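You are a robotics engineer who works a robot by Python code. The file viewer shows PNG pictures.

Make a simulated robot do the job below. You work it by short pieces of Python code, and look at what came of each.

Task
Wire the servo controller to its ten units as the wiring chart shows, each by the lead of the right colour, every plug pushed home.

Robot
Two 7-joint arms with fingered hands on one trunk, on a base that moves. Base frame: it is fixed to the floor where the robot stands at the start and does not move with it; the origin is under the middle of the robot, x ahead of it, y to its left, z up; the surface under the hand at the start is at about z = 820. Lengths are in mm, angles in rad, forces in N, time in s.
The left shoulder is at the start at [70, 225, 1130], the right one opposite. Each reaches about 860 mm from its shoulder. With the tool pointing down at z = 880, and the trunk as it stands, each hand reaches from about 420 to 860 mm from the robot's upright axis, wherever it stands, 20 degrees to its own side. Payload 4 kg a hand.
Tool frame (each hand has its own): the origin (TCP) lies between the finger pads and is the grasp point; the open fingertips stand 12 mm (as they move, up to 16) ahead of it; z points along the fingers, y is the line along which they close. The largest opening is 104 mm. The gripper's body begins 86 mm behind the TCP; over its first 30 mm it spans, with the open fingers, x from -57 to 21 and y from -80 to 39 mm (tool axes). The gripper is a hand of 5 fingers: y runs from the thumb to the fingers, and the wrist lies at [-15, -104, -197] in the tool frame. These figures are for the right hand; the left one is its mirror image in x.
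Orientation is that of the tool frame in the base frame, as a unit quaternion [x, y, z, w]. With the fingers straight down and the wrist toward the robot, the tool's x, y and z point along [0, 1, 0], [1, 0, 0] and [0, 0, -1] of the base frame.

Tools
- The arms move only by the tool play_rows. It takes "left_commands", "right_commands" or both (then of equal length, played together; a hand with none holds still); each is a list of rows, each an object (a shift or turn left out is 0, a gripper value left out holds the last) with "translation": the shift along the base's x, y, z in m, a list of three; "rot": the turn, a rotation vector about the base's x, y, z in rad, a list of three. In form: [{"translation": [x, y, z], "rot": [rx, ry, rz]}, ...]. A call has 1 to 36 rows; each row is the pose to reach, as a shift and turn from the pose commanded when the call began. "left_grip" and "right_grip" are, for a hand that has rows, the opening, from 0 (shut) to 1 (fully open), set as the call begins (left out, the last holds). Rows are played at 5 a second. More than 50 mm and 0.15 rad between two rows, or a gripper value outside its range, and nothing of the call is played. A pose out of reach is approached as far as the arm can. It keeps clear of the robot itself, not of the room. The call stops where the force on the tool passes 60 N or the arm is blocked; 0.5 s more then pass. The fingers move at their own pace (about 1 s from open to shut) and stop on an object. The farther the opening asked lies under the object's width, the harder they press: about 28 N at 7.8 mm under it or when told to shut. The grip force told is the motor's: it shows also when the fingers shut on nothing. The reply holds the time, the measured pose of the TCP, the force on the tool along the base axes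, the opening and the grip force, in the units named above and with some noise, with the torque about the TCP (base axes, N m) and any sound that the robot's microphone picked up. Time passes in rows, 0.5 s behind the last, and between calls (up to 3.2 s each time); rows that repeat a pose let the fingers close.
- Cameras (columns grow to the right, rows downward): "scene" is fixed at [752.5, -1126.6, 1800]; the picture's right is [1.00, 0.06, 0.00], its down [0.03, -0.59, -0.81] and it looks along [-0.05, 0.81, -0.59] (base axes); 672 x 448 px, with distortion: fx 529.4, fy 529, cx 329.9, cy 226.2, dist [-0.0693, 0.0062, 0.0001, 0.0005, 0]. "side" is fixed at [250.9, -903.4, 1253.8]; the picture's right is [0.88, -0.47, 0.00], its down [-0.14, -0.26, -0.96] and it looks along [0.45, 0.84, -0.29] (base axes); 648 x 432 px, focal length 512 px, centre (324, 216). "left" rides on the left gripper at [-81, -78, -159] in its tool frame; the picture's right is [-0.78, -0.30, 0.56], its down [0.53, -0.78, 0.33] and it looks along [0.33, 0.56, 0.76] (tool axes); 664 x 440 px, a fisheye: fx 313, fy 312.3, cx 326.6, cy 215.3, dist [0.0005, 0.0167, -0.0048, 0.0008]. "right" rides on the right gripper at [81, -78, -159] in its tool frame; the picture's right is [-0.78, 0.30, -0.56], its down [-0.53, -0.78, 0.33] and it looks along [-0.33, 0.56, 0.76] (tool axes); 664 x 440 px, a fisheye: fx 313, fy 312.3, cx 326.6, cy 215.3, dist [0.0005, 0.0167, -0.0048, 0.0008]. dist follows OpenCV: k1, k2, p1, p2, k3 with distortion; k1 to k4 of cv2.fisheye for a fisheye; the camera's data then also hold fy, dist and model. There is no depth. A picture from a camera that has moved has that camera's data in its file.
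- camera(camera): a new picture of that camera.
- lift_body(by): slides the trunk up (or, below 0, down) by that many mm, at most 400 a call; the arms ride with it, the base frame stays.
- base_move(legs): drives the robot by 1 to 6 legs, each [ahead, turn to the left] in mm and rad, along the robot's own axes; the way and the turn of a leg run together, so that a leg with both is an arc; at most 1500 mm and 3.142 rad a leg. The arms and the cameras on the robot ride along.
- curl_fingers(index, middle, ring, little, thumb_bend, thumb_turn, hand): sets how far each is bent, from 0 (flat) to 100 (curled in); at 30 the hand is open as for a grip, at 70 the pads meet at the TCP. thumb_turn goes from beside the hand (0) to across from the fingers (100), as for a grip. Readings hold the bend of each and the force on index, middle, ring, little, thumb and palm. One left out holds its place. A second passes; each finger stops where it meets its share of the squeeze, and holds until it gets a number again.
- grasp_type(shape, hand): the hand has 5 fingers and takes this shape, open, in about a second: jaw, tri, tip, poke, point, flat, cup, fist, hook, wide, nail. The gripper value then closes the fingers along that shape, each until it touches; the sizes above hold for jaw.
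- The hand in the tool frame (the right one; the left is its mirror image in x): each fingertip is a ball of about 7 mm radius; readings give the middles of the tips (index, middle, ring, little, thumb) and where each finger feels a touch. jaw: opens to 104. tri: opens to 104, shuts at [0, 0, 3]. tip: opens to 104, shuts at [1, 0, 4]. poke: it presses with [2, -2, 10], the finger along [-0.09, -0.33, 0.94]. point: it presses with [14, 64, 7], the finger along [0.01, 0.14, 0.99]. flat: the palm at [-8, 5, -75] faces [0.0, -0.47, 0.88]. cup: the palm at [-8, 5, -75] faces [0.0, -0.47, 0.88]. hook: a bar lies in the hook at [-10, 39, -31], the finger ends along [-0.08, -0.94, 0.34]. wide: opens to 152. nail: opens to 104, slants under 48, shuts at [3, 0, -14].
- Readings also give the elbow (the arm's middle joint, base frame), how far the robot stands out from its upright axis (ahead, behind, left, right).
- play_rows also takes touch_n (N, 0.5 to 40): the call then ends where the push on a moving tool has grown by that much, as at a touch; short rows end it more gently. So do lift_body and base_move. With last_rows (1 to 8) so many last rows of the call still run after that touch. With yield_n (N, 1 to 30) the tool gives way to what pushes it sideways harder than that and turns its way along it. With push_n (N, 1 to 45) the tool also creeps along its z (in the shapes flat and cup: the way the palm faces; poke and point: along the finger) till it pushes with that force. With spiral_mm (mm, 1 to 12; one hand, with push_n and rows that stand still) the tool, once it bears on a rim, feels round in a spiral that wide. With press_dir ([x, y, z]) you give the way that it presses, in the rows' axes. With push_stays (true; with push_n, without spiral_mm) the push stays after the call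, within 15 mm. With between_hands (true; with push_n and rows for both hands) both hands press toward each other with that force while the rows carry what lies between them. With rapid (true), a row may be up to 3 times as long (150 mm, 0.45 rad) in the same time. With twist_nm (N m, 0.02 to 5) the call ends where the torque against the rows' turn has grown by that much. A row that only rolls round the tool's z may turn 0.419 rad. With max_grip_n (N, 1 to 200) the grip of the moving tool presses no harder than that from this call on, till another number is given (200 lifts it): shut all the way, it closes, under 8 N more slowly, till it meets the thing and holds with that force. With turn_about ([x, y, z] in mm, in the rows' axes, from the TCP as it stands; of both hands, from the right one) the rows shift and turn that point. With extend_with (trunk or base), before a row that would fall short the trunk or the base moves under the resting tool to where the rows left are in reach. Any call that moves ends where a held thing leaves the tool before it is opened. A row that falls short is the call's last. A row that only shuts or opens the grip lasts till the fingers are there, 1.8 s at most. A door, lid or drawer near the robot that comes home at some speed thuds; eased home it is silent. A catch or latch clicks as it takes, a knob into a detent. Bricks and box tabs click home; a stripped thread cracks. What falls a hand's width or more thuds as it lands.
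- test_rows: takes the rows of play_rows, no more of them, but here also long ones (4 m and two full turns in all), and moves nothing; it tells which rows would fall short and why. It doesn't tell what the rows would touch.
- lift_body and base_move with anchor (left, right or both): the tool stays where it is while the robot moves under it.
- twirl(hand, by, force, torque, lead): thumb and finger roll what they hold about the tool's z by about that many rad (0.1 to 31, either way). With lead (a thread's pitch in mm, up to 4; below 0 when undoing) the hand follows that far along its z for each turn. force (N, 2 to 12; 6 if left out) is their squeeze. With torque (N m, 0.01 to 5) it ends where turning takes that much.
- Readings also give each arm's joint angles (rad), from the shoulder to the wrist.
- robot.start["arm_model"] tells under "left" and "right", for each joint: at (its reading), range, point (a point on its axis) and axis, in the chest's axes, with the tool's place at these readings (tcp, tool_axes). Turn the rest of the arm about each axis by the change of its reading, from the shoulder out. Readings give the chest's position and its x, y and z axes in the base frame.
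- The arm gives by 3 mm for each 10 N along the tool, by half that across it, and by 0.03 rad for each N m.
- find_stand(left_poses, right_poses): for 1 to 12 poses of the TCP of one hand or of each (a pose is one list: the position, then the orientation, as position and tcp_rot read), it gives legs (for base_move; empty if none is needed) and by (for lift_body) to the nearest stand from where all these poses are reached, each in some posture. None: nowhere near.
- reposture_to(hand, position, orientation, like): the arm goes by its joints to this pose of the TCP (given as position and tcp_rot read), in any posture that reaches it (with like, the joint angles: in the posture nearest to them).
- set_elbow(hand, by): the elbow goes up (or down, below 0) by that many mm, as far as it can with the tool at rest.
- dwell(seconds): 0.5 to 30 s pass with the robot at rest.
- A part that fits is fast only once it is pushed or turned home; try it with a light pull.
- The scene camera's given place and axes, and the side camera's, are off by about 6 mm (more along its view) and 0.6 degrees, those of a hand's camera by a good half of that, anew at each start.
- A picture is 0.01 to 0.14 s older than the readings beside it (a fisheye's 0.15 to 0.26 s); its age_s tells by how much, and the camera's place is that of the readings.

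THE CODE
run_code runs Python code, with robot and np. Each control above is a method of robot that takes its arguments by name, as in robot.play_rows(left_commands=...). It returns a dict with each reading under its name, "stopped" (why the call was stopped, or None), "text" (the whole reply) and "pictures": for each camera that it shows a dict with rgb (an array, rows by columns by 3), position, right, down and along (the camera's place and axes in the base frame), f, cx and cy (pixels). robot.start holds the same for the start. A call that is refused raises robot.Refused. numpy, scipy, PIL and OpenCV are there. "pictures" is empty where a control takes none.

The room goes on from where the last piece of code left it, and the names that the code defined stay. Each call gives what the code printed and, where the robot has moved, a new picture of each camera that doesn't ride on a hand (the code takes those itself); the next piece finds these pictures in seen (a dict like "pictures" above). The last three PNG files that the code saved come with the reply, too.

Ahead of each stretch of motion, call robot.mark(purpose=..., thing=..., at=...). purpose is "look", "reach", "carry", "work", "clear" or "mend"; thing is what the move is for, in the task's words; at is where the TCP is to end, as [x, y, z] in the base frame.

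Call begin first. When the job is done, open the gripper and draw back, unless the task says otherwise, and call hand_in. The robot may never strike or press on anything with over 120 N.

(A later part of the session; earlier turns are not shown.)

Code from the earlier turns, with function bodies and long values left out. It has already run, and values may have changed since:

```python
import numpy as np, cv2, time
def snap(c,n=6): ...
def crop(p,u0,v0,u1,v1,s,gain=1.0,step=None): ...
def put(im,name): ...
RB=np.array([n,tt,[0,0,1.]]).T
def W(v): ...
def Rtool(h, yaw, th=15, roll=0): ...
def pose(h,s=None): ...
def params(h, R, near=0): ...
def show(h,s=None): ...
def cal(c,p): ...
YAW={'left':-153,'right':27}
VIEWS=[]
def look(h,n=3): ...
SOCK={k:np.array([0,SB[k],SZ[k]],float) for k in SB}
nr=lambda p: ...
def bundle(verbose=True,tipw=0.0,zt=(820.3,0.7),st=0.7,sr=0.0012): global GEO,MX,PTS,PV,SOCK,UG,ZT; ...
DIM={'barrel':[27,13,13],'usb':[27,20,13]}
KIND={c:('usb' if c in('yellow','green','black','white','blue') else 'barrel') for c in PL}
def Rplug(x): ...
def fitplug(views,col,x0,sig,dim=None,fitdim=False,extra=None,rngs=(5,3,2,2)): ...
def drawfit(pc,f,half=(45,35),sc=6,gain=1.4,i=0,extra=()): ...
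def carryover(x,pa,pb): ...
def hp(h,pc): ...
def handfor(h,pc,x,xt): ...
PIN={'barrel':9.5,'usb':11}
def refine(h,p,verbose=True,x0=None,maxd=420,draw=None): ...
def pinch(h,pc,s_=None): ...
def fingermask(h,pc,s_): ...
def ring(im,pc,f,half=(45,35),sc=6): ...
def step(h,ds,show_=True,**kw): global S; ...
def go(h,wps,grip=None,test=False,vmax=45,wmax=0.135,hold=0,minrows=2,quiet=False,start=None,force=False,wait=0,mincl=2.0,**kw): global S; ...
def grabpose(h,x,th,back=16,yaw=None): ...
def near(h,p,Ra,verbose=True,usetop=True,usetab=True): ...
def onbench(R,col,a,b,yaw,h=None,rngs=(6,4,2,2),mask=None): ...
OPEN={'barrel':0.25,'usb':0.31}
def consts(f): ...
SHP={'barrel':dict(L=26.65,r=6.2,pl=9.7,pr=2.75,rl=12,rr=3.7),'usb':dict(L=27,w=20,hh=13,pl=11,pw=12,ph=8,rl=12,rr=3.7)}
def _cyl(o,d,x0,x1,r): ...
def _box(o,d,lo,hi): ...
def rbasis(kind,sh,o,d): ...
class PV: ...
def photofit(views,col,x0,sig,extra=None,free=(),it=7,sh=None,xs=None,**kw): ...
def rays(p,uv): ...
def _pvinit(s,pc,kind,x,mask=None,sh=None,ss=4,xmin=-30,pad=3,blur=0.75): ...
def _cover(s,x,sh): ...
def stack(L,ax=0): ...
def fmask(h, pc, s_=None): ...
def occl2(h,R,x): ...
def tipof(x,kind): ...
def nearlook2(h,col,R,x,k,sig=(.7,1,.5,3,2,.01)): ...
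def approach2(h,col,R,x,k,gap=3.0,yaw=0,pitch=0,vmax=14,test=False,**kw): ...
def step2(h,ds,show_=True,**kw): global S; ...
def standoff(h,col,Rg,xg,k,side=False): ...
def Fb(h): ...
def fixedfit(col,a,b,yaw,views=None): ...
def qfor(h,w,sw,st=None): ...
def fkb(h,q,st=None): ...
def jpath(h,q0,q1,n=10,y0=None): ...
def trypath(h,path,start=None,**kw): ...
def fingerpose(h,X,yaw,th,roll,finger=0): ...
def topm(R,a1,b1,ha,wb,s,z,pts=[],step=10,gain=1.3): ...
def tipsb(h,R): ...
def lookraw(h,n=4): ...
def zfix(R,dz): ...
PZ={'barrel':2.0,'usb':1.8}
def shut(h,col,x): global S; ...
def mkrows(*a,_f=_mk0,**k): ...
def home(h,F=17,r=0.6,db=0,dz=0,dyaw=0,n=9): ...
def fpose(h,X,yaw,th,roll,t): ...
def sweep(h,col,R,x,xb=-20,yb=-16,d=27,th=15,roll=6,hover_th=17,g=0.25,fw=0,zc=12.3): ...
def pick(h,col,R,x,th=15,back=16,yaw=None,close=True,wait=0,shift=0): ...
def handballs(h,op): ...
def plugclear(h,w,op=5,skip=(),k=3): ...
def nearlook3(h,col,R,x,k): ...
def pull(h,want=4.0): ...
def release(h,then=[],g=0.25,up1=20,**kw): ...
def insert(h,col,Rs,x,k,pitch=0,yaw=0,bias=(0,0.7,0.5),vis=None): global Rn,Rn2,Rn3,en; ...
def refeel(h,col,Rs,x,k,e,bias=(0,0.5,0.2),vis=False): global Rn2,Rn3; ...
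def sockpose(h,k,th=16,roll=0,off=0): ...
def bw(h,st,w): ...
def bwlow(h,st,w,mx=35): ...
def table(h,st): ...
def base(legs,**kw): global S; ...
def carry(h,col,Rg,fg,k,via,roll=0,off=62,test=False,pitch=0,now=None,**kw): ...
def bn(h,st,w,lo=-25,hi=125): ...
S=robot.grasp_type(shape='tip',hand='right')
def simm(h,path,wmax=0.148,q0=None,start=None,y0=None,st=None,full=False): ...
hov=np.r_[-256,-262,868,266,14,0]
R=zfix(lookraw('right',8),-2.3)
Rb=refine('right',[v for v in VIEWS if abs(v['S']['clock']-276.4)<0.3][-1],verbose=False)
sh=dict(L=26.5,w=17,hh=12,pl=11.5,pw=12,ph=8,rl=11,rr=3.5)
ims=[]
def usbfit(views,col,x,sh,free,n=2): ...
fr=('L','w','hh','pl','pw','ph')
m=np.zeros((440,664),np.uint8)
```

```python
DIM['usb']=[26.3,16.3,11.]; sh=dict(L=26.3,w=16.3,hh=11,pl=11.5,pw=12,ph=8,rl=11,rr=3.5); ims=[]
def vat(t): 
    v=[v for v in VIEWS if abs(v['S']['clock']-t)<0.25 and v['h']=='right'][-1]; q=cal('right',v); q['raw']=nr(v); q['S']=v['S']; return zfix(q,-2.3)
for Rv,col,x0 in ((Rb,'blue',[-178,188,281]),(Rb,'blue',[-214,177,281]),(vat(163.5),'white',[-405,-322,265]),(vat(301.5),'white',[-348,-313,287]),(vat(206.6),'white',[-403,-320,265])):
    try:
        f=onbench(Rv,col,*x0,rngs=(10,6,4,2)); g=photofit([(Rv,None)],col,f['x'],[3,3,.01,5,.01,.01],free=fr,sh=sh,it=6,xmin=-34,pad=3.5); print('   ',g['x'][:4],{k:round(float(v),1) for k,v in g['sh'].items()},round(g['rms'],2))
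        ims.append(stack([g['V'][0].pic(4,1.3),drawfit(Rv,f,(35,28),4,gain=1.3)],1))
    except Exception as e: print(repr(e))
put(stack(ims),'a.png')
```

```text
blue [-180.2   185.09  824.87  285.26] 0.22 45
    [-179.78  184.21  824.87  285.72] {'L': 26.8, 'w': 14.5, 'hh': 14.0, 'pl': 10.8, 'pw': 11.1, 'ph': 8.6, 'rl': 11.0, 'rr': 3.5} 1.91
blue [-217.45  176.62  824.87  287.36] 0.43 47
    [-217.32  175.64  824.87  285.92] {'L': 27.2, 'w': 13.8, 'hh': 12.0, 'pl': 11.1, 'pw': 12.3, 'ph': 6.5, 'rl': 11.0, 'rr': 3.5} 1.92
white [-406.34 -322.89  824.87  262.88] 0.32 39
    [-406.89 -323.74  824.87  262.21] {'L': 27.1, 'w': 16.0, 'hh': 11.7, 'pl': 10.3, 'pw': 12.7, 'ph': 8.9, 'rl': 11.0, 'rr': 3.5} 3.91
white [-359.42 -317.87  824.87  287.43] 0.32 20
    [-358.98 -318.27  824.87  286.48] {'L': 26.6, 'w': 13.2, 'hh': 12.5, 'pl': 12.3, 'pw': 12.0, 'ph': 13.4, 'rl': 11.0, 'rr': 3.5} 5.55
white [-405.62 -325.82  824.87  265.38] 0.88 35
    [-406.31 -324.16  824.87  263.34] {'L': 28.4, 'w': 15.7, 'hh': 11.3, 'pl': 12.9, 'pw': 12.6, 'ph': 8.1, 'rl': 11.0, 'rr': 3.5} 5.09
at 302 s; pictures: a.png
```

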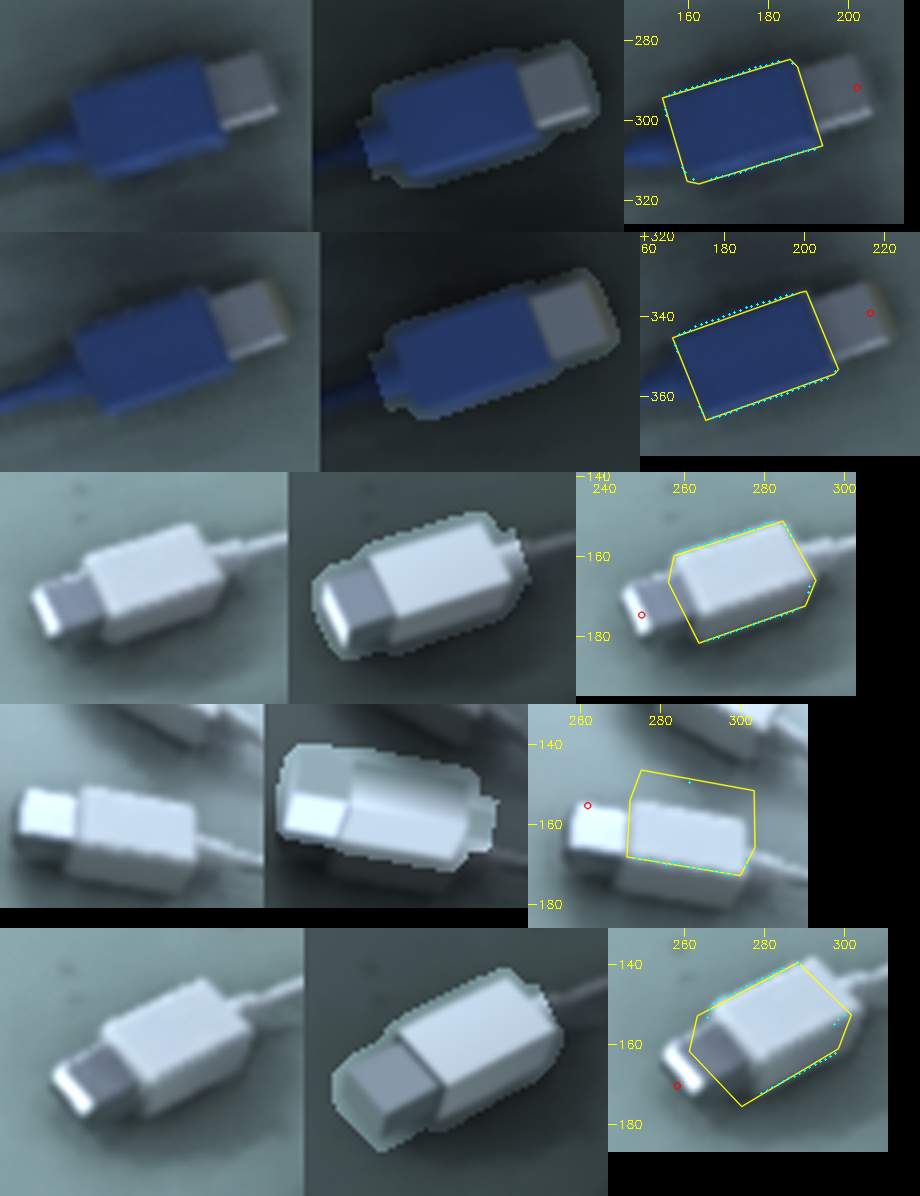

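```python
DIM['usb']=[26.8,16.,11.8]; PIN['usb']=11.3; OPEN['usb']=0.29; SHP['usb']=dict(L=26.8,w=15.8,hh=11.8,pl=11.3,pw=12.2,ph=8.3,rl=11,rr=3.5)
def slide(h,R,X,d,finger=4,yaw=None,th=14,roll=0,top=11.8,F=2.0,name='plug'):
    yaw=YAW[h] if yaw is None else yaw; r=8.0 if finger==4 else 7.3
    w=fingerpose(h,np.r_[X[:2],ZT+top+r],yaw,th,roll,finger)
    robot.mark(purpose='work',thing='slide the %s clear of its neighbour'%name,at=W(w[:3]+np.r_[d,0]).tolist())
    go(h,[w+[0,0,8,0,0,0],w-[0,0,5,0,0,0]],start=hp(h,R),vmax=5,touch_n=2,quiet=True); z=pose(h)[0][2]-w[2]; print('touch at',round(z,1),S.get(h+'_touch'))
    if not S['stopped'] or abs(z)>5: raise RuntimeError('touch at an unexpected height')
    n_=int(np.ceil(np.linalg.norm(d)/6))+1; u=(1-np.cos(np.linspace(0,np.pi,n_+1)[1:]))/2
    step(h,[np.r_[np.array(d)*k,0] for k in u],push_n=F,press_dir=[0,0,-1])
slide('right',R,[-242.5,-271],[-30,0],name='yellow plug')
p=pose('right')[0]; e=[266,14,0]
robot.mark(purpose='reach',thing='yellow plug',at=W([-270,-268,831]).tolist())
go('right',[np.r_[p+[1,0,10],e],np.r_[-268,-262,862,256,15,0]],hold=3,vmax=14)
R=zfix(lookraw('right',6),-2.3)
put(stack([crop(R,220,170,400,330,4,1.2,20),topm(R,-190,-210,120,120,5.3,ZT+11.8)],1),'a.png')
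```

```text
>> stopped in row 8 (right hand): the force on the tool changed by as much as was asked; the commanded pose now lies on the row's line, as far along as the tool got
touch at 4.7 [None, None, None, None, [-5.8, -26.6, 10.8]]
right t 305.3 p [-295.46 -267.89  843.3 ] ypr [-93.76  13.89   0.29] F [-0.21 -0.24  0.  ] T [0.02 0.   0.01] open 35.4 grip 0.1 stopped None
   q [-1.049, 0.852, 0.407, 1.621, 1.332, -1.532, -2.449] elbow [-384.54 -339.59 1233.5 ] ff [0.0, 0.1, 0.1, 0.0, 0.1, 0.0] chest [-707.53   30.79 1355.4 ]
   tips [0.1, 24.1, 3.8] [-0.4, -24.7, 3.1] None
right t 307.0 p [-269.43 -261.34  864.4 ] ypr [-103.95   15.22   -0.31] F [-0.17  0.62  0.1 ] T [-0.01  0.   -0.04] open 35.4 grip 0.1 stopped None
   q [-0.969, 0.829, 0.51, 1.541, 1.384, -1.665, -2.37] elbow [-387.31 -328.97 1221.1 ] ff [0.0, 0.0, 0.0, 0.0, 0.0, 0.0] chest [-707.8    30.68 1357.2 ]
at 307 s; pictures: scene, side, a.png
```

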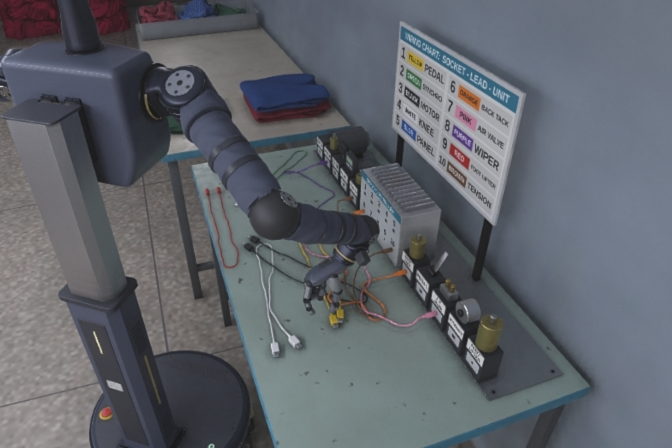

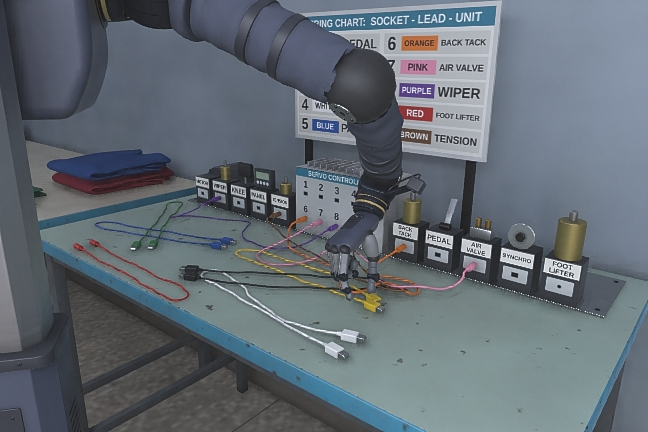

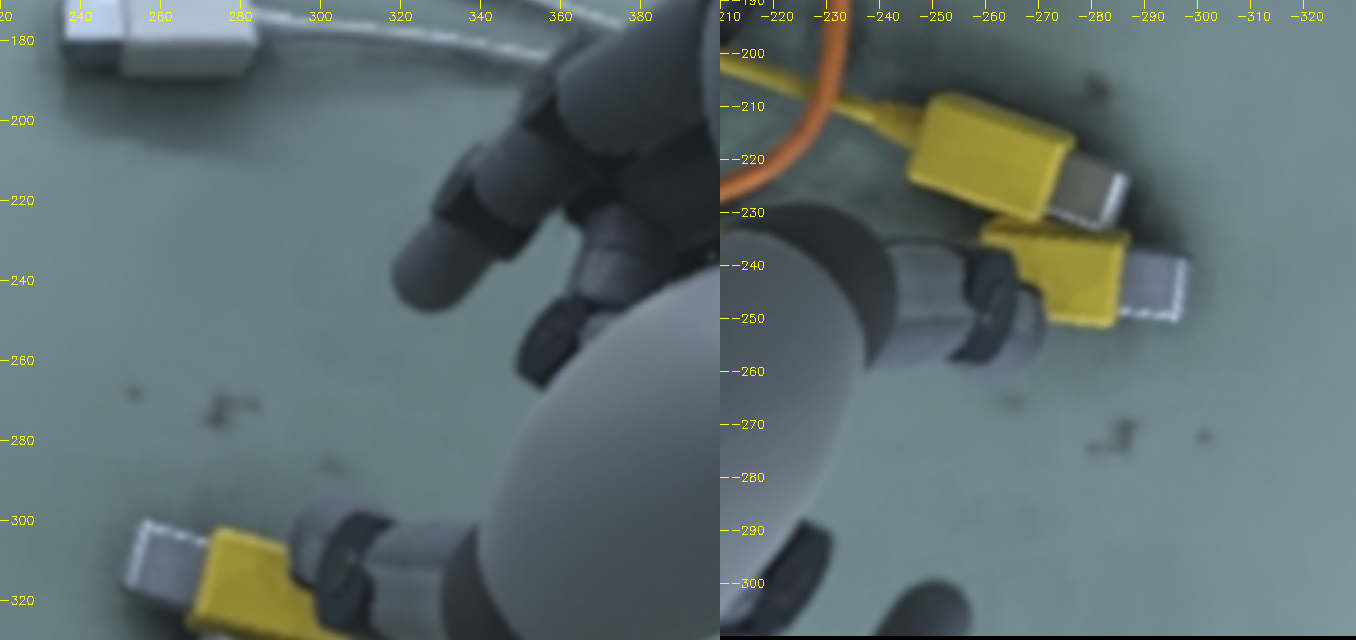

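```python
def rake(h,R,pts,finger=4,yaw=None,th=14,roll=0,zc=None,name='plug',up=14,vmax=7,purpose='work'):
    yaw=YAW[h] if yaw is None else yaw; zc=zc or (11.3 if finger==4 else 9.5)
    Wp=[fingerpose(h,np.r_[p_,ZT+zc],yaw,th,roll,finger) for p_ in pts]
    robot.mark(purpose=purpose,thing='push the %s clear of its neighbour'%name,at=W(Wp[-1][:3]).tolist())
    st=hp(h,R); off=pose(h)[0]-st[0]
    go(h,[Wp[0]+[0,0,up,0,0,0],Wp[0]],start=st,vmax=9,touch_n=3,quiet=True)
    if S['stopped']: show(h); print(S.get(h+'_touch')); raise RuntimeError('touched on the way down')
    go(h,Wp[1:],start=(Wp[0][:3],pose(h)[1]),vmax=vmax,quiet=True,hold=2)
rake('right',R,[[-225,-300],[-241,-293],[-253,-280],[-261,-266],[-274,-258],[-290,-254]],yaw=256,th=12,roll=-5,name='outer yellow plug')
R=zfix(lookraw('right',4),-2.3); T=tipsb('right',R)
put(stack([crop(R,200,170,400,370,3.2,1.2,20),topm(R,-190,-200,150,130,4.2,ZT+11.8,[(T[0],7.3),(T[4],9)])],1),'a.png')
```

```text
at 313 s; pictures: scene, side, a.png
```

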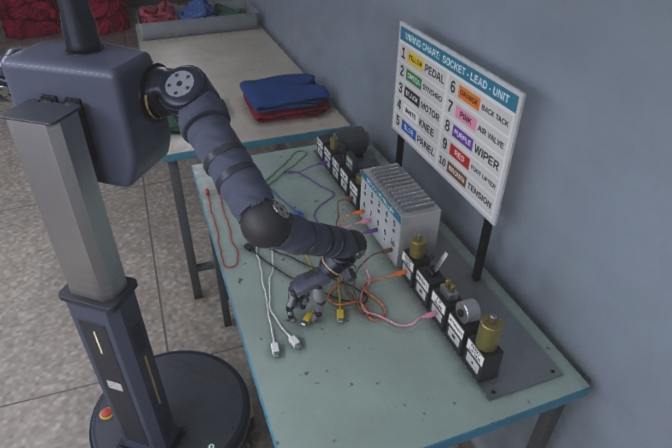

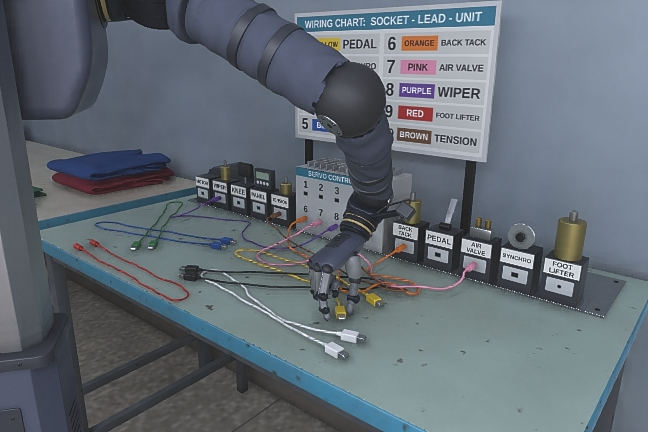

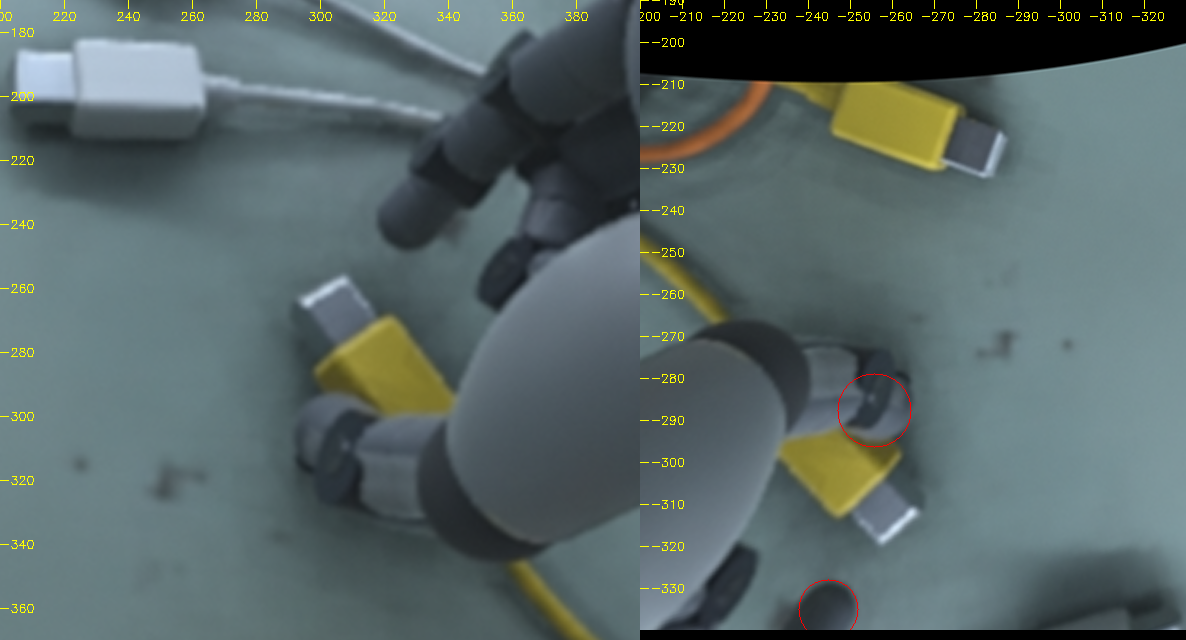

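```python
Ra=vat(301.5); Rb_=vat(307.0); sc_=cal('scene',snap('scene',6))
fy=onbench(Ra,'yellow',-223,-273,250,mask=m); xy=fy['x']
def footprint(h,x,yaw,th,back=16,shift=0,op=28):
    w=grabpose(h,x,th,back,yaw); w[:3]+=Rplug(x)@[0,shift*(1 if h=='right' else -1),0]; Rt=Rtool(h,*w[3:]); B=handballs(h,op)
    return [(w[:3]+Rt@B[k][0],B[k][1]) for k in ('iT','iDIP','tT','tIP')]
pts=footprint('right',xy,246,16,shift=-4)
put(stack([topm(v,-130,-190,150,130,4.2,z,pts) for v,z in((Ra,ZT+3),(Ra,ZT+15),(sc_,ZT+3),(sc_,ZT+15))],1),'a.png')
```

```text
yellow [-224.37 -272.51  825.27  250.32] 0.27 51
at 313 s; pictures: none, as the robot has not moved
```

```python
ims=[topm(v,-130,-190,150,130,4,z,pts) for v,z in((Ra,ZT+3),(Ra,ZT+15),(sc_,ZT+3),(sc_,ZT+15))]
put(np.vstack([np.hstack(ims[:2]),np.hstack(ims[2:])]),'b.png')
```

```text
at 313 s; pictures: b.png
```

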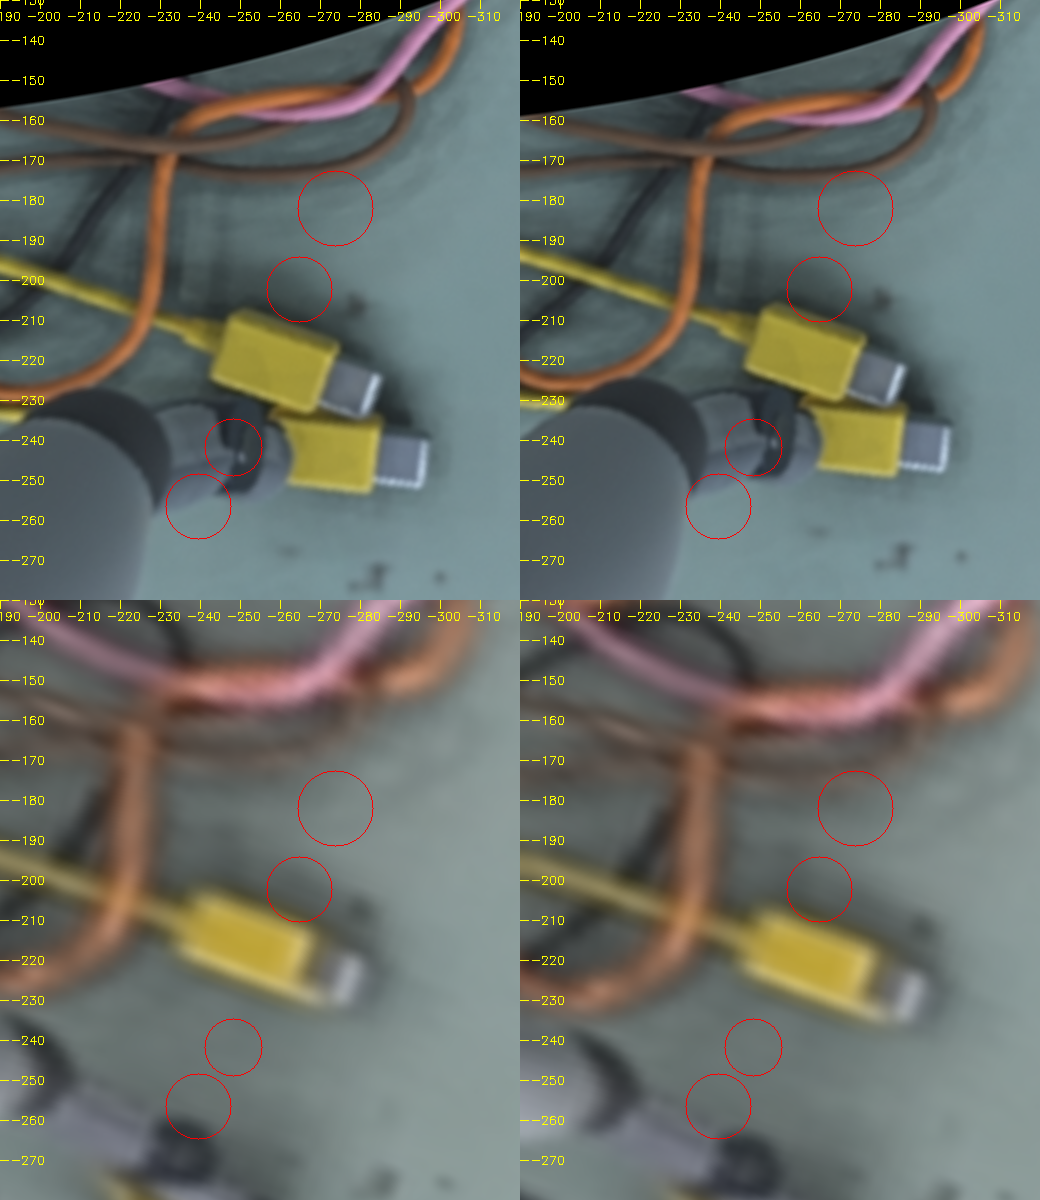

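```python
p,Rt=pose('right'); e=params('right',Rt,YAW['right']); w=grabpose('right',xy,17,16,246)
robot.mark(purpose='reach',thing='yellow plug',at=W(w[:3]).tolist())
go('right',[np.r_[p+[3,0,14],e],np.r_[-250,-255,868,249,15,0]],quiet=True,vmax=25)
S=robot.grasp_type(shape='nail',hand='right')
go('right',[w+[-4,0,40,0,0,0],w+[0,0,32,0,0,0]],grip=0.28,hold=3,vmax=12)
print(S['right_fingertips'])
R=zfix(lookraw('right'),-2.3); f=onbench(R,'yellow',*xy[[0,1,3]],mask=fmask('right',R))
put(stack([drawfit(R,f,(60,45),5,gain=1.3),topm(R,-150,-200,130,120,4,ZT+8,footprint('right',f['x'],246,17,shift=-2))],1),'a.png')
```

```text
right t 317.3 p [-220.21 -257.46  844.7 ] ypr [-113.74   16.59   -0.06] F [ 0.   0.  -0.3] T [ 0.04  0.04 -0.06] open 28.6 grip 0.0 stopped None
   q [-0.742, 0.892, 0.408, 1.25, 1.436, -1.686, -2.356] elbow [-346.55 -304.33 1197.2 ] ff [0.0, 0.1, 0.1, 0.0, 0.0, 0.1] chest [-707.8    30.68 1357.2 ]
[[2.2, 20.6, -14.3], [-8.9, -3.9, -47.8], [-25.7, -6.5, -54.9], [-34.7, -7.5, -60.4], [2.1, -22.1, -15.0]]
yellow [-224.76 -273.14  825.27  251.13] 0.18 38
at 317 s; pictures: scene, side, a.png
```

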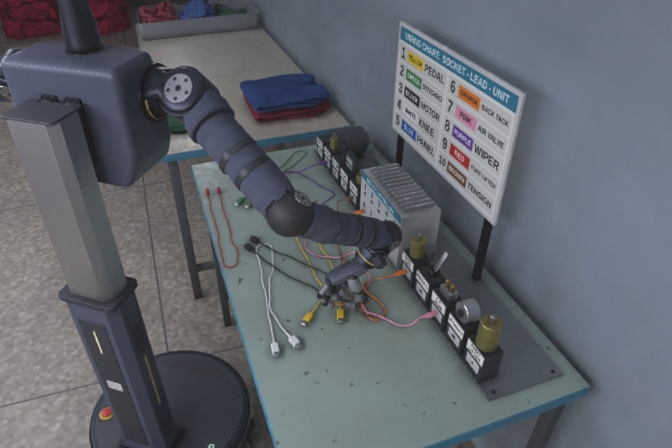

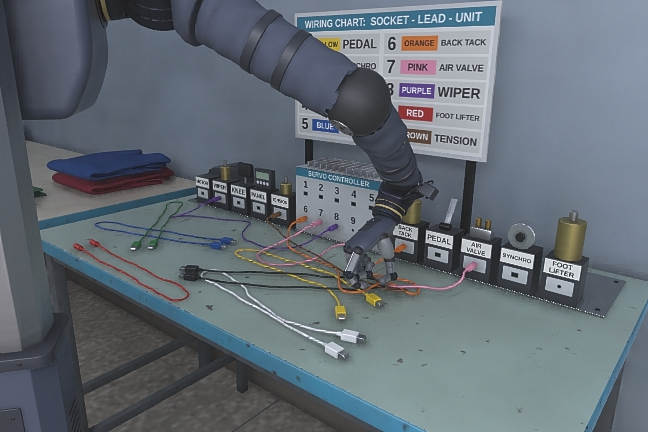

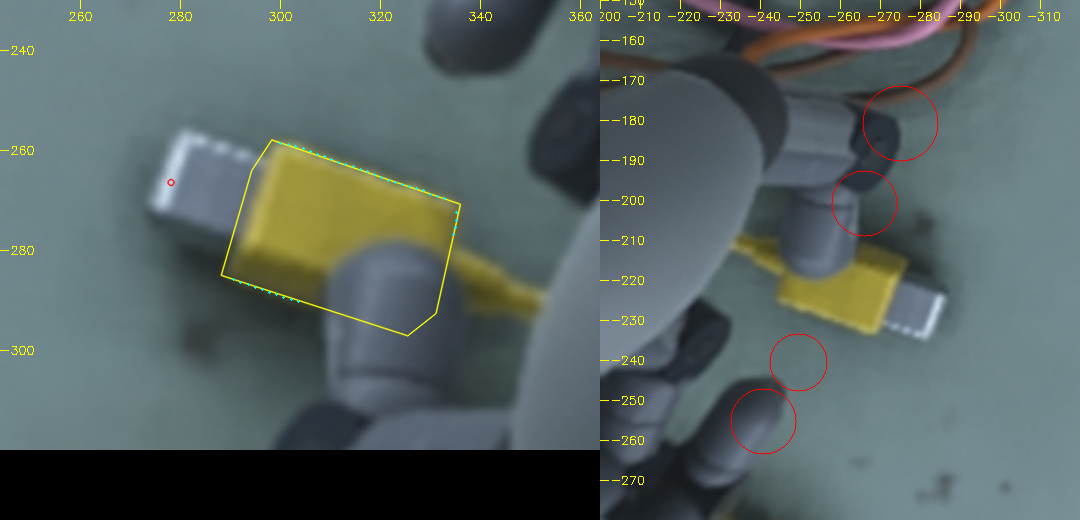

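```python
PZ['usb']=2.3
Rg,fg=pick('right','yellow',R,f['x'],th=18,back=17,yaw=248,shift=-1.5)
pg=photofit([(Rg,fmask('right',Rg))],'yellow',fg['x'],[3,3,.01,10,.01,.01],xmin=-32); print(pg['x'],pg['sd'],pg['rms'])
pf=photofit([(Rg,fmask('right',Rg))],'yellow',pg['x'],[3,3,.01,10,6,6],xmin=-32); print(pf['x'],pf['sd'],pf['rms'])
put(stack([crop(Rg,260,200,380,320,5,1.3,20),pg['V'][0].pic(5,1.3)],1),'b.png')
```

```text
grab [-222.4  -257.62  813.95  248.     18.      0.  ] [(55.5, 'wrist', 'BACKtop'), (69.3, 'wrist', 'PEDALtop')]
   >> stopped in row 9 (right hand): the force on the tool changed by as much as was asked; the commanded pose now lies on the row's line, as far along as the tool got
   at [-220.34 -256.75  812.3 ] tips [1.7, 22.4, -14.0] [2.1, -22.1, -15.0] [None, None, None, None, [-1.5, -25.3, -6.9]]
right t 322.6 p [-222.38 -256.43  813.7 ] ypr [-112.18   17.99   -0.05] F [ 0.6  -1.67  3.4 ] T [0.01 0.04 0.02] open 10.2 grip 28.0 stopped None
   q [-0.62, 0.878, 0.281, 1.145, 1.379, -1.655, -2.393] elbow [-340.12 -286.09 1176.4 ] ff [27.1, 0.1, 0.0, 0.1, 26.3, 0.0] chest [-708.24   30.65 1357.2 ]
   tips [2.6, 12.2, -13.1] [2.7, -15.4, -15.3] [[-1.0, 8.0, -7.7], None, None, None, [-0.4, -10.2, -9.7]]
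held [-226.94 -271.91  825.27  247.38   -0.      0.  ] 0.28 26 dz -2.8 pinch in plug [-16.86   1.22   2.3 ]
[-227.28 -271.7   825.27  247.29   -0.      0.  ] [0.03 0.04 0.   0.13 0.   0.  ] 5.539966928885889
[-227.28 -271.85  825.27  247.35    0.86    2.42] [0.04 0.03 0.   0.1  0.1  0.33] 5.046539484083769
at 323 s; pictures: scene, side, a.png, b.png
```

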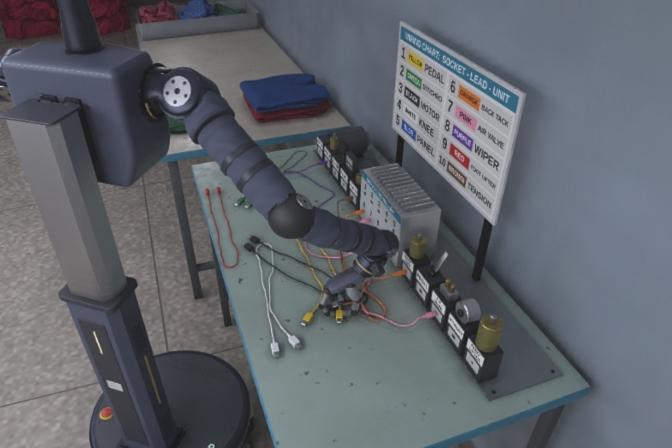

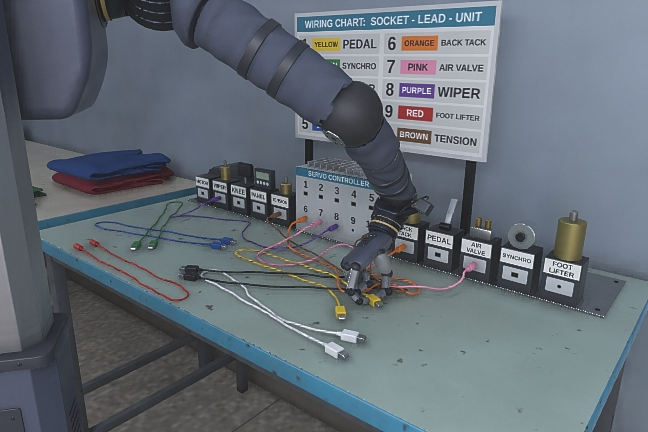

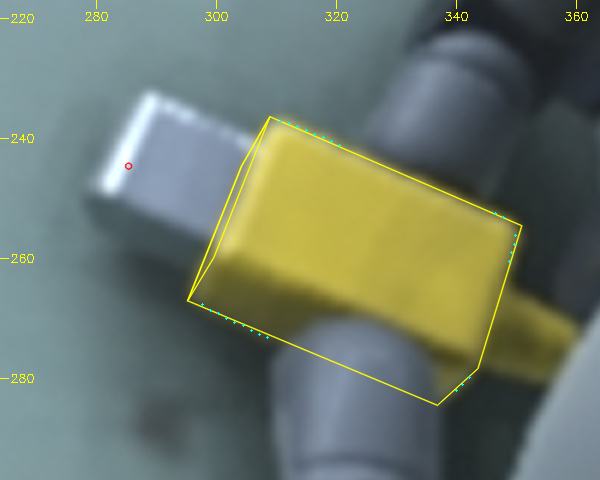

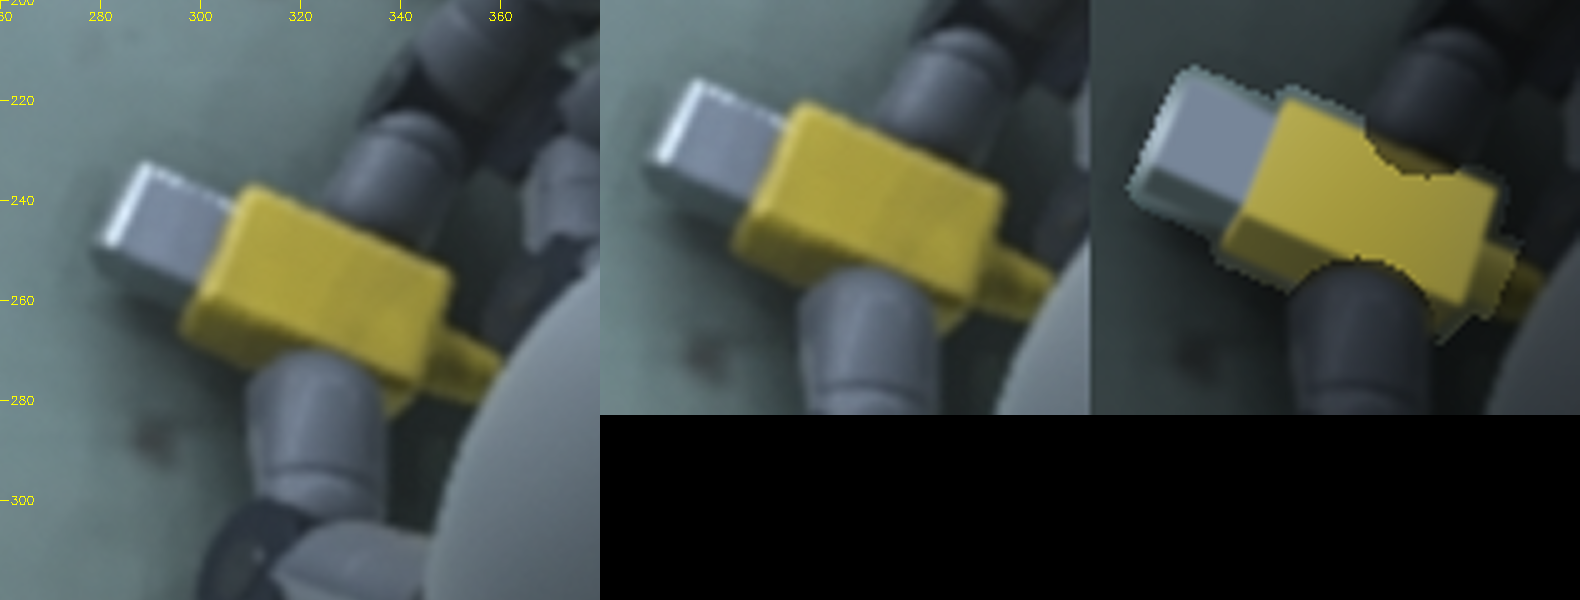

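```python
g=photofit([(Rg,fmask('right',Rg))],'yellow',pg['x'],[3,3,.01,10,.01,.01],free=fr,xmin=-32,it=6); print(g['x'],{k:round(float(v),1) for k,v in g['sh'].items()},g['rms'])
fg['x']=pg['x'].copy()
via=[[-235,-300,875,215,15,8],[-235,-335,915,150,18,15],[-195,-330,920,80,18,10],[-130,-295,885,20,18,2]]
w=handfor('right',Rg,fg['x'],[-55,*SOCK['PEDAL'][1:],0,0,0])
simm('right',[np.r_[pose('right')[0]+[0,0,14],248,18,0]]+via+[w],full=True)
carry('right','yellow',Rg,fg,'PEDAL',via,off=50,test=True,wmax=0.146)
```

```text
[-227.14 -271.57  825.27  246.69   -0.      0.  ] {'L': 26.0, 'w': 15.2, 'hh': 13.0, 'pl': 10.6, 'pw': 12.1, 'ph': 8.6, 'rl': 11.0, 'rr': 3.5} 5.05979893427175
32 margins [0.1  0.43 1.37 0.65 1.23 0.34 0.64] min|q6| 0.88 max q2 0.89 err 0 end [-0.11  0.15  1.14  1.53 -0.44 -1.23  1.56] clr (51.6, 'cam', 'ctrl')
    [-0.69  0.89  0.34  1.22  1.4  -1.67 -2.36] 0 1189
    [-0.93  0.78  0.68  1.32  1.51 -1.61 -2.15] 0 1210
    [-1.01  0.68  0.87  1.33  1.57 -1.56 -1.87] 0 1214
    [-1.04  0.61  1.    1.32  1.61 -1.51 -1.54] 0 1216
    [-1.05  0.52  1.09  1.34  1.64 -1.43 -1.2 ] 0 1212
    [-1.05  0.41  1.16  1.4   1.62 -1.28 -0.85] 0 1203
    [-1.03  0.3   1.19  1.51  1.53 -1.09 -0.44] 0 1192
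    [-1.    0.2   1.19  1.67  1.24 -0.9   0.1 ] 0 1178
    [-0.82  0.09  1.19  1.82  0.68 -0.93  0.72] 0 1128
    [-0.48  0.03  1.19  1.85  0.08 -1.12  1.16] 0 1062
    [-0.16  0.12  1.14  1.59 -0.39 -1.23  1.51] 0 1035
34 every row is in reach [ -69.9  -278.57  845.28    0.46   18.      0.05] home [(10.4, 'thIP', 'PEDAL'), (10.6, 'tipT', 'PEDAL'), (11.3, 'thIP', 'BACK')]
    [-0.68  0.89  0.34  1.21  1.4  -1.67 -2.36] 0 1189
    [-0.93  0.78  0.68  1.32  1.51 -1.61 -2.15] 0 1210
    [-1.01  0.68  0.86  1.33  1.57 -1.57 -1.88] 0 1214
    [-1.04  0.61  0.99  1.32  1.61 -1.52 -1.56] 0 1216
    [-1.05  0.53  1.08  1.33  1.64 -1.44 -1.23] 0 1213
    [-1.05  0.43  1.15  1.39  1.63 -1.3  -0.89] 0 1204
    [-1.03  0.32  1.19  1.5   1.55 -1.12 -0.5 ] 0 1193
    [-1.01  0.22  1.19  1.64  1.31 -0.93  0.01] 0 1181
    [-0.87  0.11  1.19  1.8   0.8  -0.91  0.63] 0 1140
    [-0.56  0.03  1.19  1.86  0.2  -1.08  1.08] 0 1074
    [-0.2   0.08  1.15  1.66 -0.34 -1.22  1.47] 0 1035
    [-0.03  0.28  1.11  1.34 -0.47 -1.21  1.59] 0 1045
at 323 s; pictures: scene, side
```

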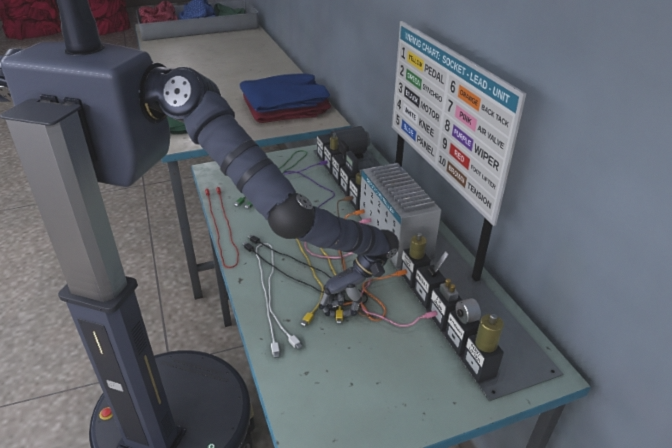

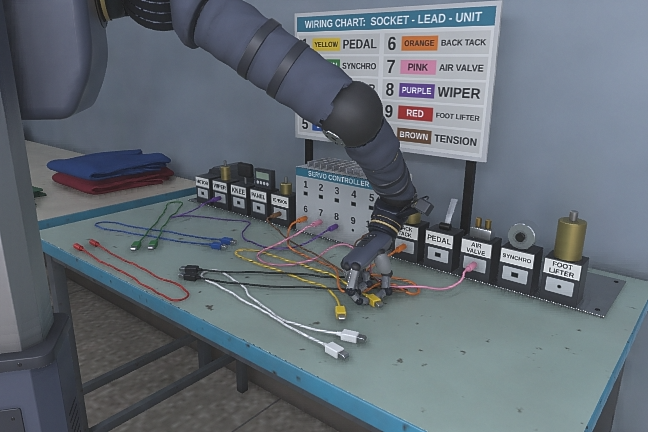

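```python
DIM['usb']=[26.3,15.8,12.4]; SHP['usb'].update(L=26.2,w=15.5,hh=12.4,pl=10.8,pw=12.1,ph=8.5); PIN['usb']=10.8; PZ['usb']=2.0
x0=fg['x'].copy(); x0[2]=ZT+6.2; fg=photofit([(Rg,fmask('right',Rg))],'yellow',x0,[3,3,.01,10,.01,.01],xmin=-32); print(fg['x'])
def standoff(h,col,Rg,xg,k,side=False):
    P=look(h,4); R=refine(h,P); R['S']=P['S']; x0=carryover(xg,Rg,R); kind=KIND[col]
    off=Rplug(xg).T@(pinch(h,Rg,Rg['S'])-xg[:3]); pp=pinch(h,R)
    f0=fitplug([(R,fingermask(h,R,S),1)],col,x0,[3,3,.6,10,1.5 if kind=='barrel' else 4,.01 if kind=='barrel' else 2])
    f=photofit([(R,occl2(h,R,f0['x']))],col,x0,[3,3,3,10,8,.01 if kind=='barrel' else 5],xs=f0['x'],xmin=-32,it=8,extra=lambda y:(Rplug(y).T@(pp-y[:3])-off)/([3,.7,.6] if kind=='barrel' else [3,.3,.15]))
    print('rigid',x0,'\nedge ',f0['x'],'\nphoto',f['x'],'sd',f['sd'],round(f['rms'],2),f['n'],'pinch in plug',Rplug(f['x']).T@(pp-f['x'][:3]),'was',off,'sock',SOCK[k])
    print('   tips',S[h+'_fingertips'][0],S[h+'_fingertips'][4],S.get(h+'_touch'))
    put(stack([np.hstack([ring(drawfit(R,f,(48,34),5,gain=1.5),R,f,(48,34),5),cv2.resize(crop(R,0,0,664,440,1,1.3,100),(513,340))]),f['V'][0].pic(5,1.5)]),'b.png'); return R,f
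Rs,fs=carry('right','yellow',Rg,fg,'PEDAL',via,off=52,wmax=0.146)
```

```text
[-227.06 -271.61  825.57  246.75   -0.      0.  ]
34 every row is in reach [ -71.74 -278.88  844.98    0.99   18.      0.05] home [(10.5, 'thIP', 'PEDAL'), (10.6, 'tipT', 'PEDAL'), (11.6, 'thIP', 'BACK')]
right t 329.9 p [ -71.13 -279.65  846.2 ] ypr [ 1.14 18.19  0.35] F [-0.48 -0.88  0.2 ] T [0.02 0.01 0.02] open 9.2 grip 12.9 stopped None
   q [0.024, 0.087, 1.292, 1.541, -0.527, -1.152, 1.393] elbow [-439.88  -67.03 1030.5 ] ff [15.3, 0.1, 0.1, 0.0, 15.4, 0.0] chest [-707.84   30.59 1357.3 ]
swivel 0
refine n 256 ['AIR', 'BACK', 'FOOT', 'PEDAL', 'SYNCHRO'] [ 2.32 -0.71 -2.11] [ 0.15 -0.04 -0.04] sd [0.15 0.23 0.2 ] med 0.14 bias [-0.06  0.  ]
rigid [ -54.41 -279.15  857.45    0.13    0.31    0.48] 
edge  [ -54.48 -276.98  857.23    4.73    0.82   -1.25] 
photo [ -54.64 -277.96  855.37    4.29   -1.67    0.29] sd [0.08 0.1  0.2  0.26 0.51 0.81] 3.15 2112 pinch in plug [-16.48   0.7    2.1 ] was [-16.64   1.27   2.  ] sock [  -4.99 -278.59  857.31]
   tips [2.5, 12.0, -12.0] [1.9, -14.0, -13.7] [[0.8, 8.4, -8.7], None, None, None, [-0.8, -9.6, -9.9]]
at 330 s; pictures: scene, side, b.png
```

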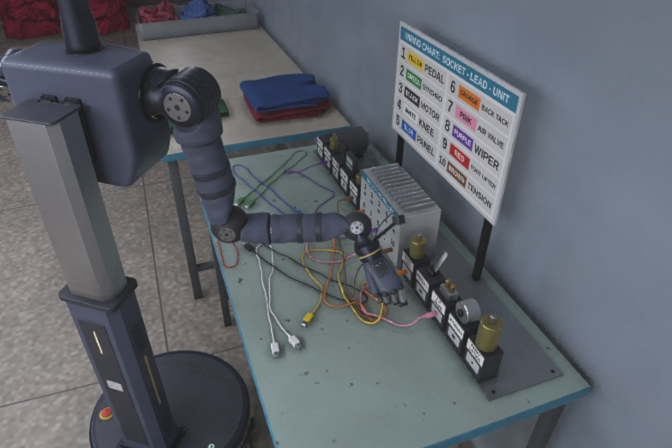

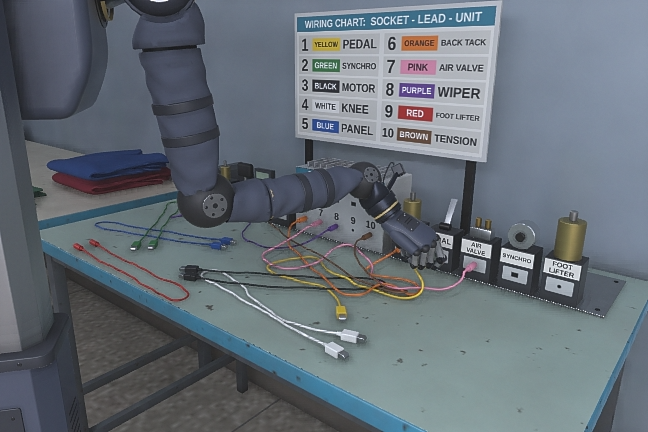

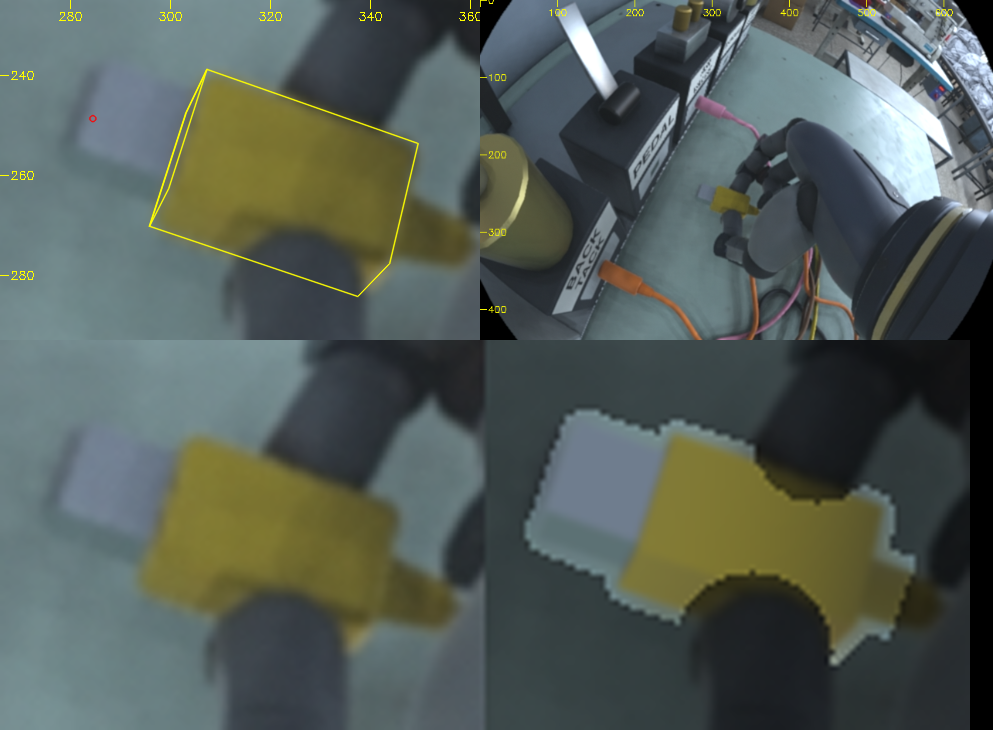

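```python
def home(h,F=18,r=0.5,db=0,dz=0,dyaw=0,n=12):
    ds=[[0,db*min(1,(i+1)/3)+r*np.sin(i*1.3)*(i<n-3),dz*min(1,(i+1)/3)+r*np.cos(i*1.3)*(0<i<n-3),dyaw*min(1,(i+1)/3)] for i in range(n)]
    step2(h,ds,push_n=F,press_dir=(RB@[1,0,0]).tolist()); return 'snap' in S['text'] or 'click' in S['text']
def nearlook2(h,col,R,x,k,sig=None):
    kind=KIND[col]; sig=sig or ((.7,1,.5,3,2,.01) if kind=='barrel' else (1,1,.3,3,3,2))
    P=look(h,3); Rn=near(h,P,R); Rn['S']=P['S']; x0=carryover(x,R,Rn); pp=pinch(h,Rn); off=Rplug(x0).T@(pp-x0[:3])
    try:
        f=photofit([(Rn,occl2(h,Rn,x0))],col,x0,sig,extra=lambda y:(Rplug(y).T@(pp-y[:3])-off)/[1,.5,.2],it=5,xmin=-32); ims=[f['V'][0].pic(5,1.6)]
    except Exception as e: print('no fit',e); f=dict(x=x0,dim=np.array(DIM[kind]),kind=kind,D=[(0,0,0,[])],rms=0,n=0); ims=[]
    e=tipof(f['x'],kind)-SOCK[k]; print('rigid',x0,tipof(x0,kind)-SOCK[k],'\nfit  ',f['x'],round(f['rms'],2),f['n'],'tip-socket',e)
    put(stack([np.hstack([drawfit(Rn,f,(48,34),5,gain=1.6),cv2.resize(crop(Rn,0,0,664,440,1,1.3,100),(513,340))])]+ims),'b.png')
    return Rn,f,e
x=fs['x'].copy(); x[2]+=0.7; x[1]+=0.3; x[4]=-1
insert('right','yellow',Rs,x,'PEDAL',bias=(0,0.4,0.3))
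```

```text
to [ -33.13 -278.84  846.35   -3.15   19.33    0.29] home clearance [(7.8, 'thIP', 'PEDAL'), (9.0, 'thIP', 'BACK')] [(26.8, 'tIP', 'BACK'), (34.9, 'tMCP', 'BACK')]
{'AIRl': -0.1, 'AIRr': -0.6, 'BACKl': 0.2, 'BACKr': 0.1, 'PEDALl': -0.5, 'PEDALr': -0.7, 'SYNCHROl': 0.1}
right t 331.4 p [ -35.68 -279.04  845.7 ] ypr [-3.36 19.06  0.09] F [-0.44  0.51  0.4 ] T [ 0.   -0.02  0.  ] open 9.2 grip 12.1 stopped None
   q [0.108, 0.18, 1.283, 1.398, -0.628, -1.154, 1.499] elbow [-398.84  -61.96 1036.  ] ff [15.3, 0.0, 0.0, 0.0, 15.4, 0.1] chest [-707.93   30.63 1357.3 ]
near [ 1.33 -1.3  -2.88] [ 0.13 -0.04  0.02] sd [0.24 0.18 0.31] {'AIRf': 0.02, 'AIRl': -0.13, 'AIRr': -0.0, 'BACKf': -1.3, 'BACKr': -0.15, 'PEDALf': 0.15, 'PEDALl': 0.19, 'PEDALr': 0.15, 'SYNCHROf': -0.08} table 7 0.3
rigid [ -20.03 -279.14  855.45   -0.34   -0.16   -0.05] [-4.23 -0.62 -1.89] 
fit   [ -20.   -279.3   855.57   -1.17    0.05    0.46] 3.96 2163 tip-socket [-4.21 -0.94 -1.73]
right t 333.0 p [ -33.13 -277.63  847.9 ] ypr [-3.36 19.06  0.09] F [-0.54  0.01 -0.3 ] T [ 0.01 -0.04  0.  ] open 8.4 grip 22.0 stopped stopped in row 5 (right hand): the force on the tool changed by as much as was asked; the commanded pose now lies on the row's line, as far along as the tool got
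   q [0.115, 0.183, 1.279, 1.395, -0.632, -1.159, 1.499] elbow [-396.62  -60.83 1038.6 ] ff [20.8, 0.0, 0.1, 0.1, 20.7, 0.0] chest [-708.15   30.61 1357.3 ]
   tips [3.9, 10.8, -12.7] [0.0, -14.9, -15.3] [[1.3, 8.2, -8.2], None, None, None, [0.0, -8.8, -9.3]]
   >> stopped in row 5 (right hand): the force on the tool changed by as much as was asked; the commanded pose now lies on the row's line, as far along as the tool got
near [ 0.39 -2.19 -2.54] [ 0.09 -0.09 -0.06] sd [0.21 0.16 0.24] {'AIRf': -0.0, 'AIRl': -0.2, 'AIRr': 0.02, 'BACKf': -1.47, 'BACKr': -0.26, 'PEDALf': 0.02, 'PEDALl': 0.11, 'PEDALr': 0.15, 'SYNCHROf': -0.1, 'SYNCHROl': 0.07} table 17 0.29
rigid [ -17.35 -277.52  857.11   -1.16    0.03    0.46] [-1.56  0.84 -0.19] 
fit   [ -18.42 -276.13  856.56    4.26   -2.59    0.62] 3.67 2086 tip-socket [-2.67  3.26 -1.24]
dF [-0.48  0.38 -0.32]
not sure that it entered
at 333 s; pictures: scene, side, b.png
```

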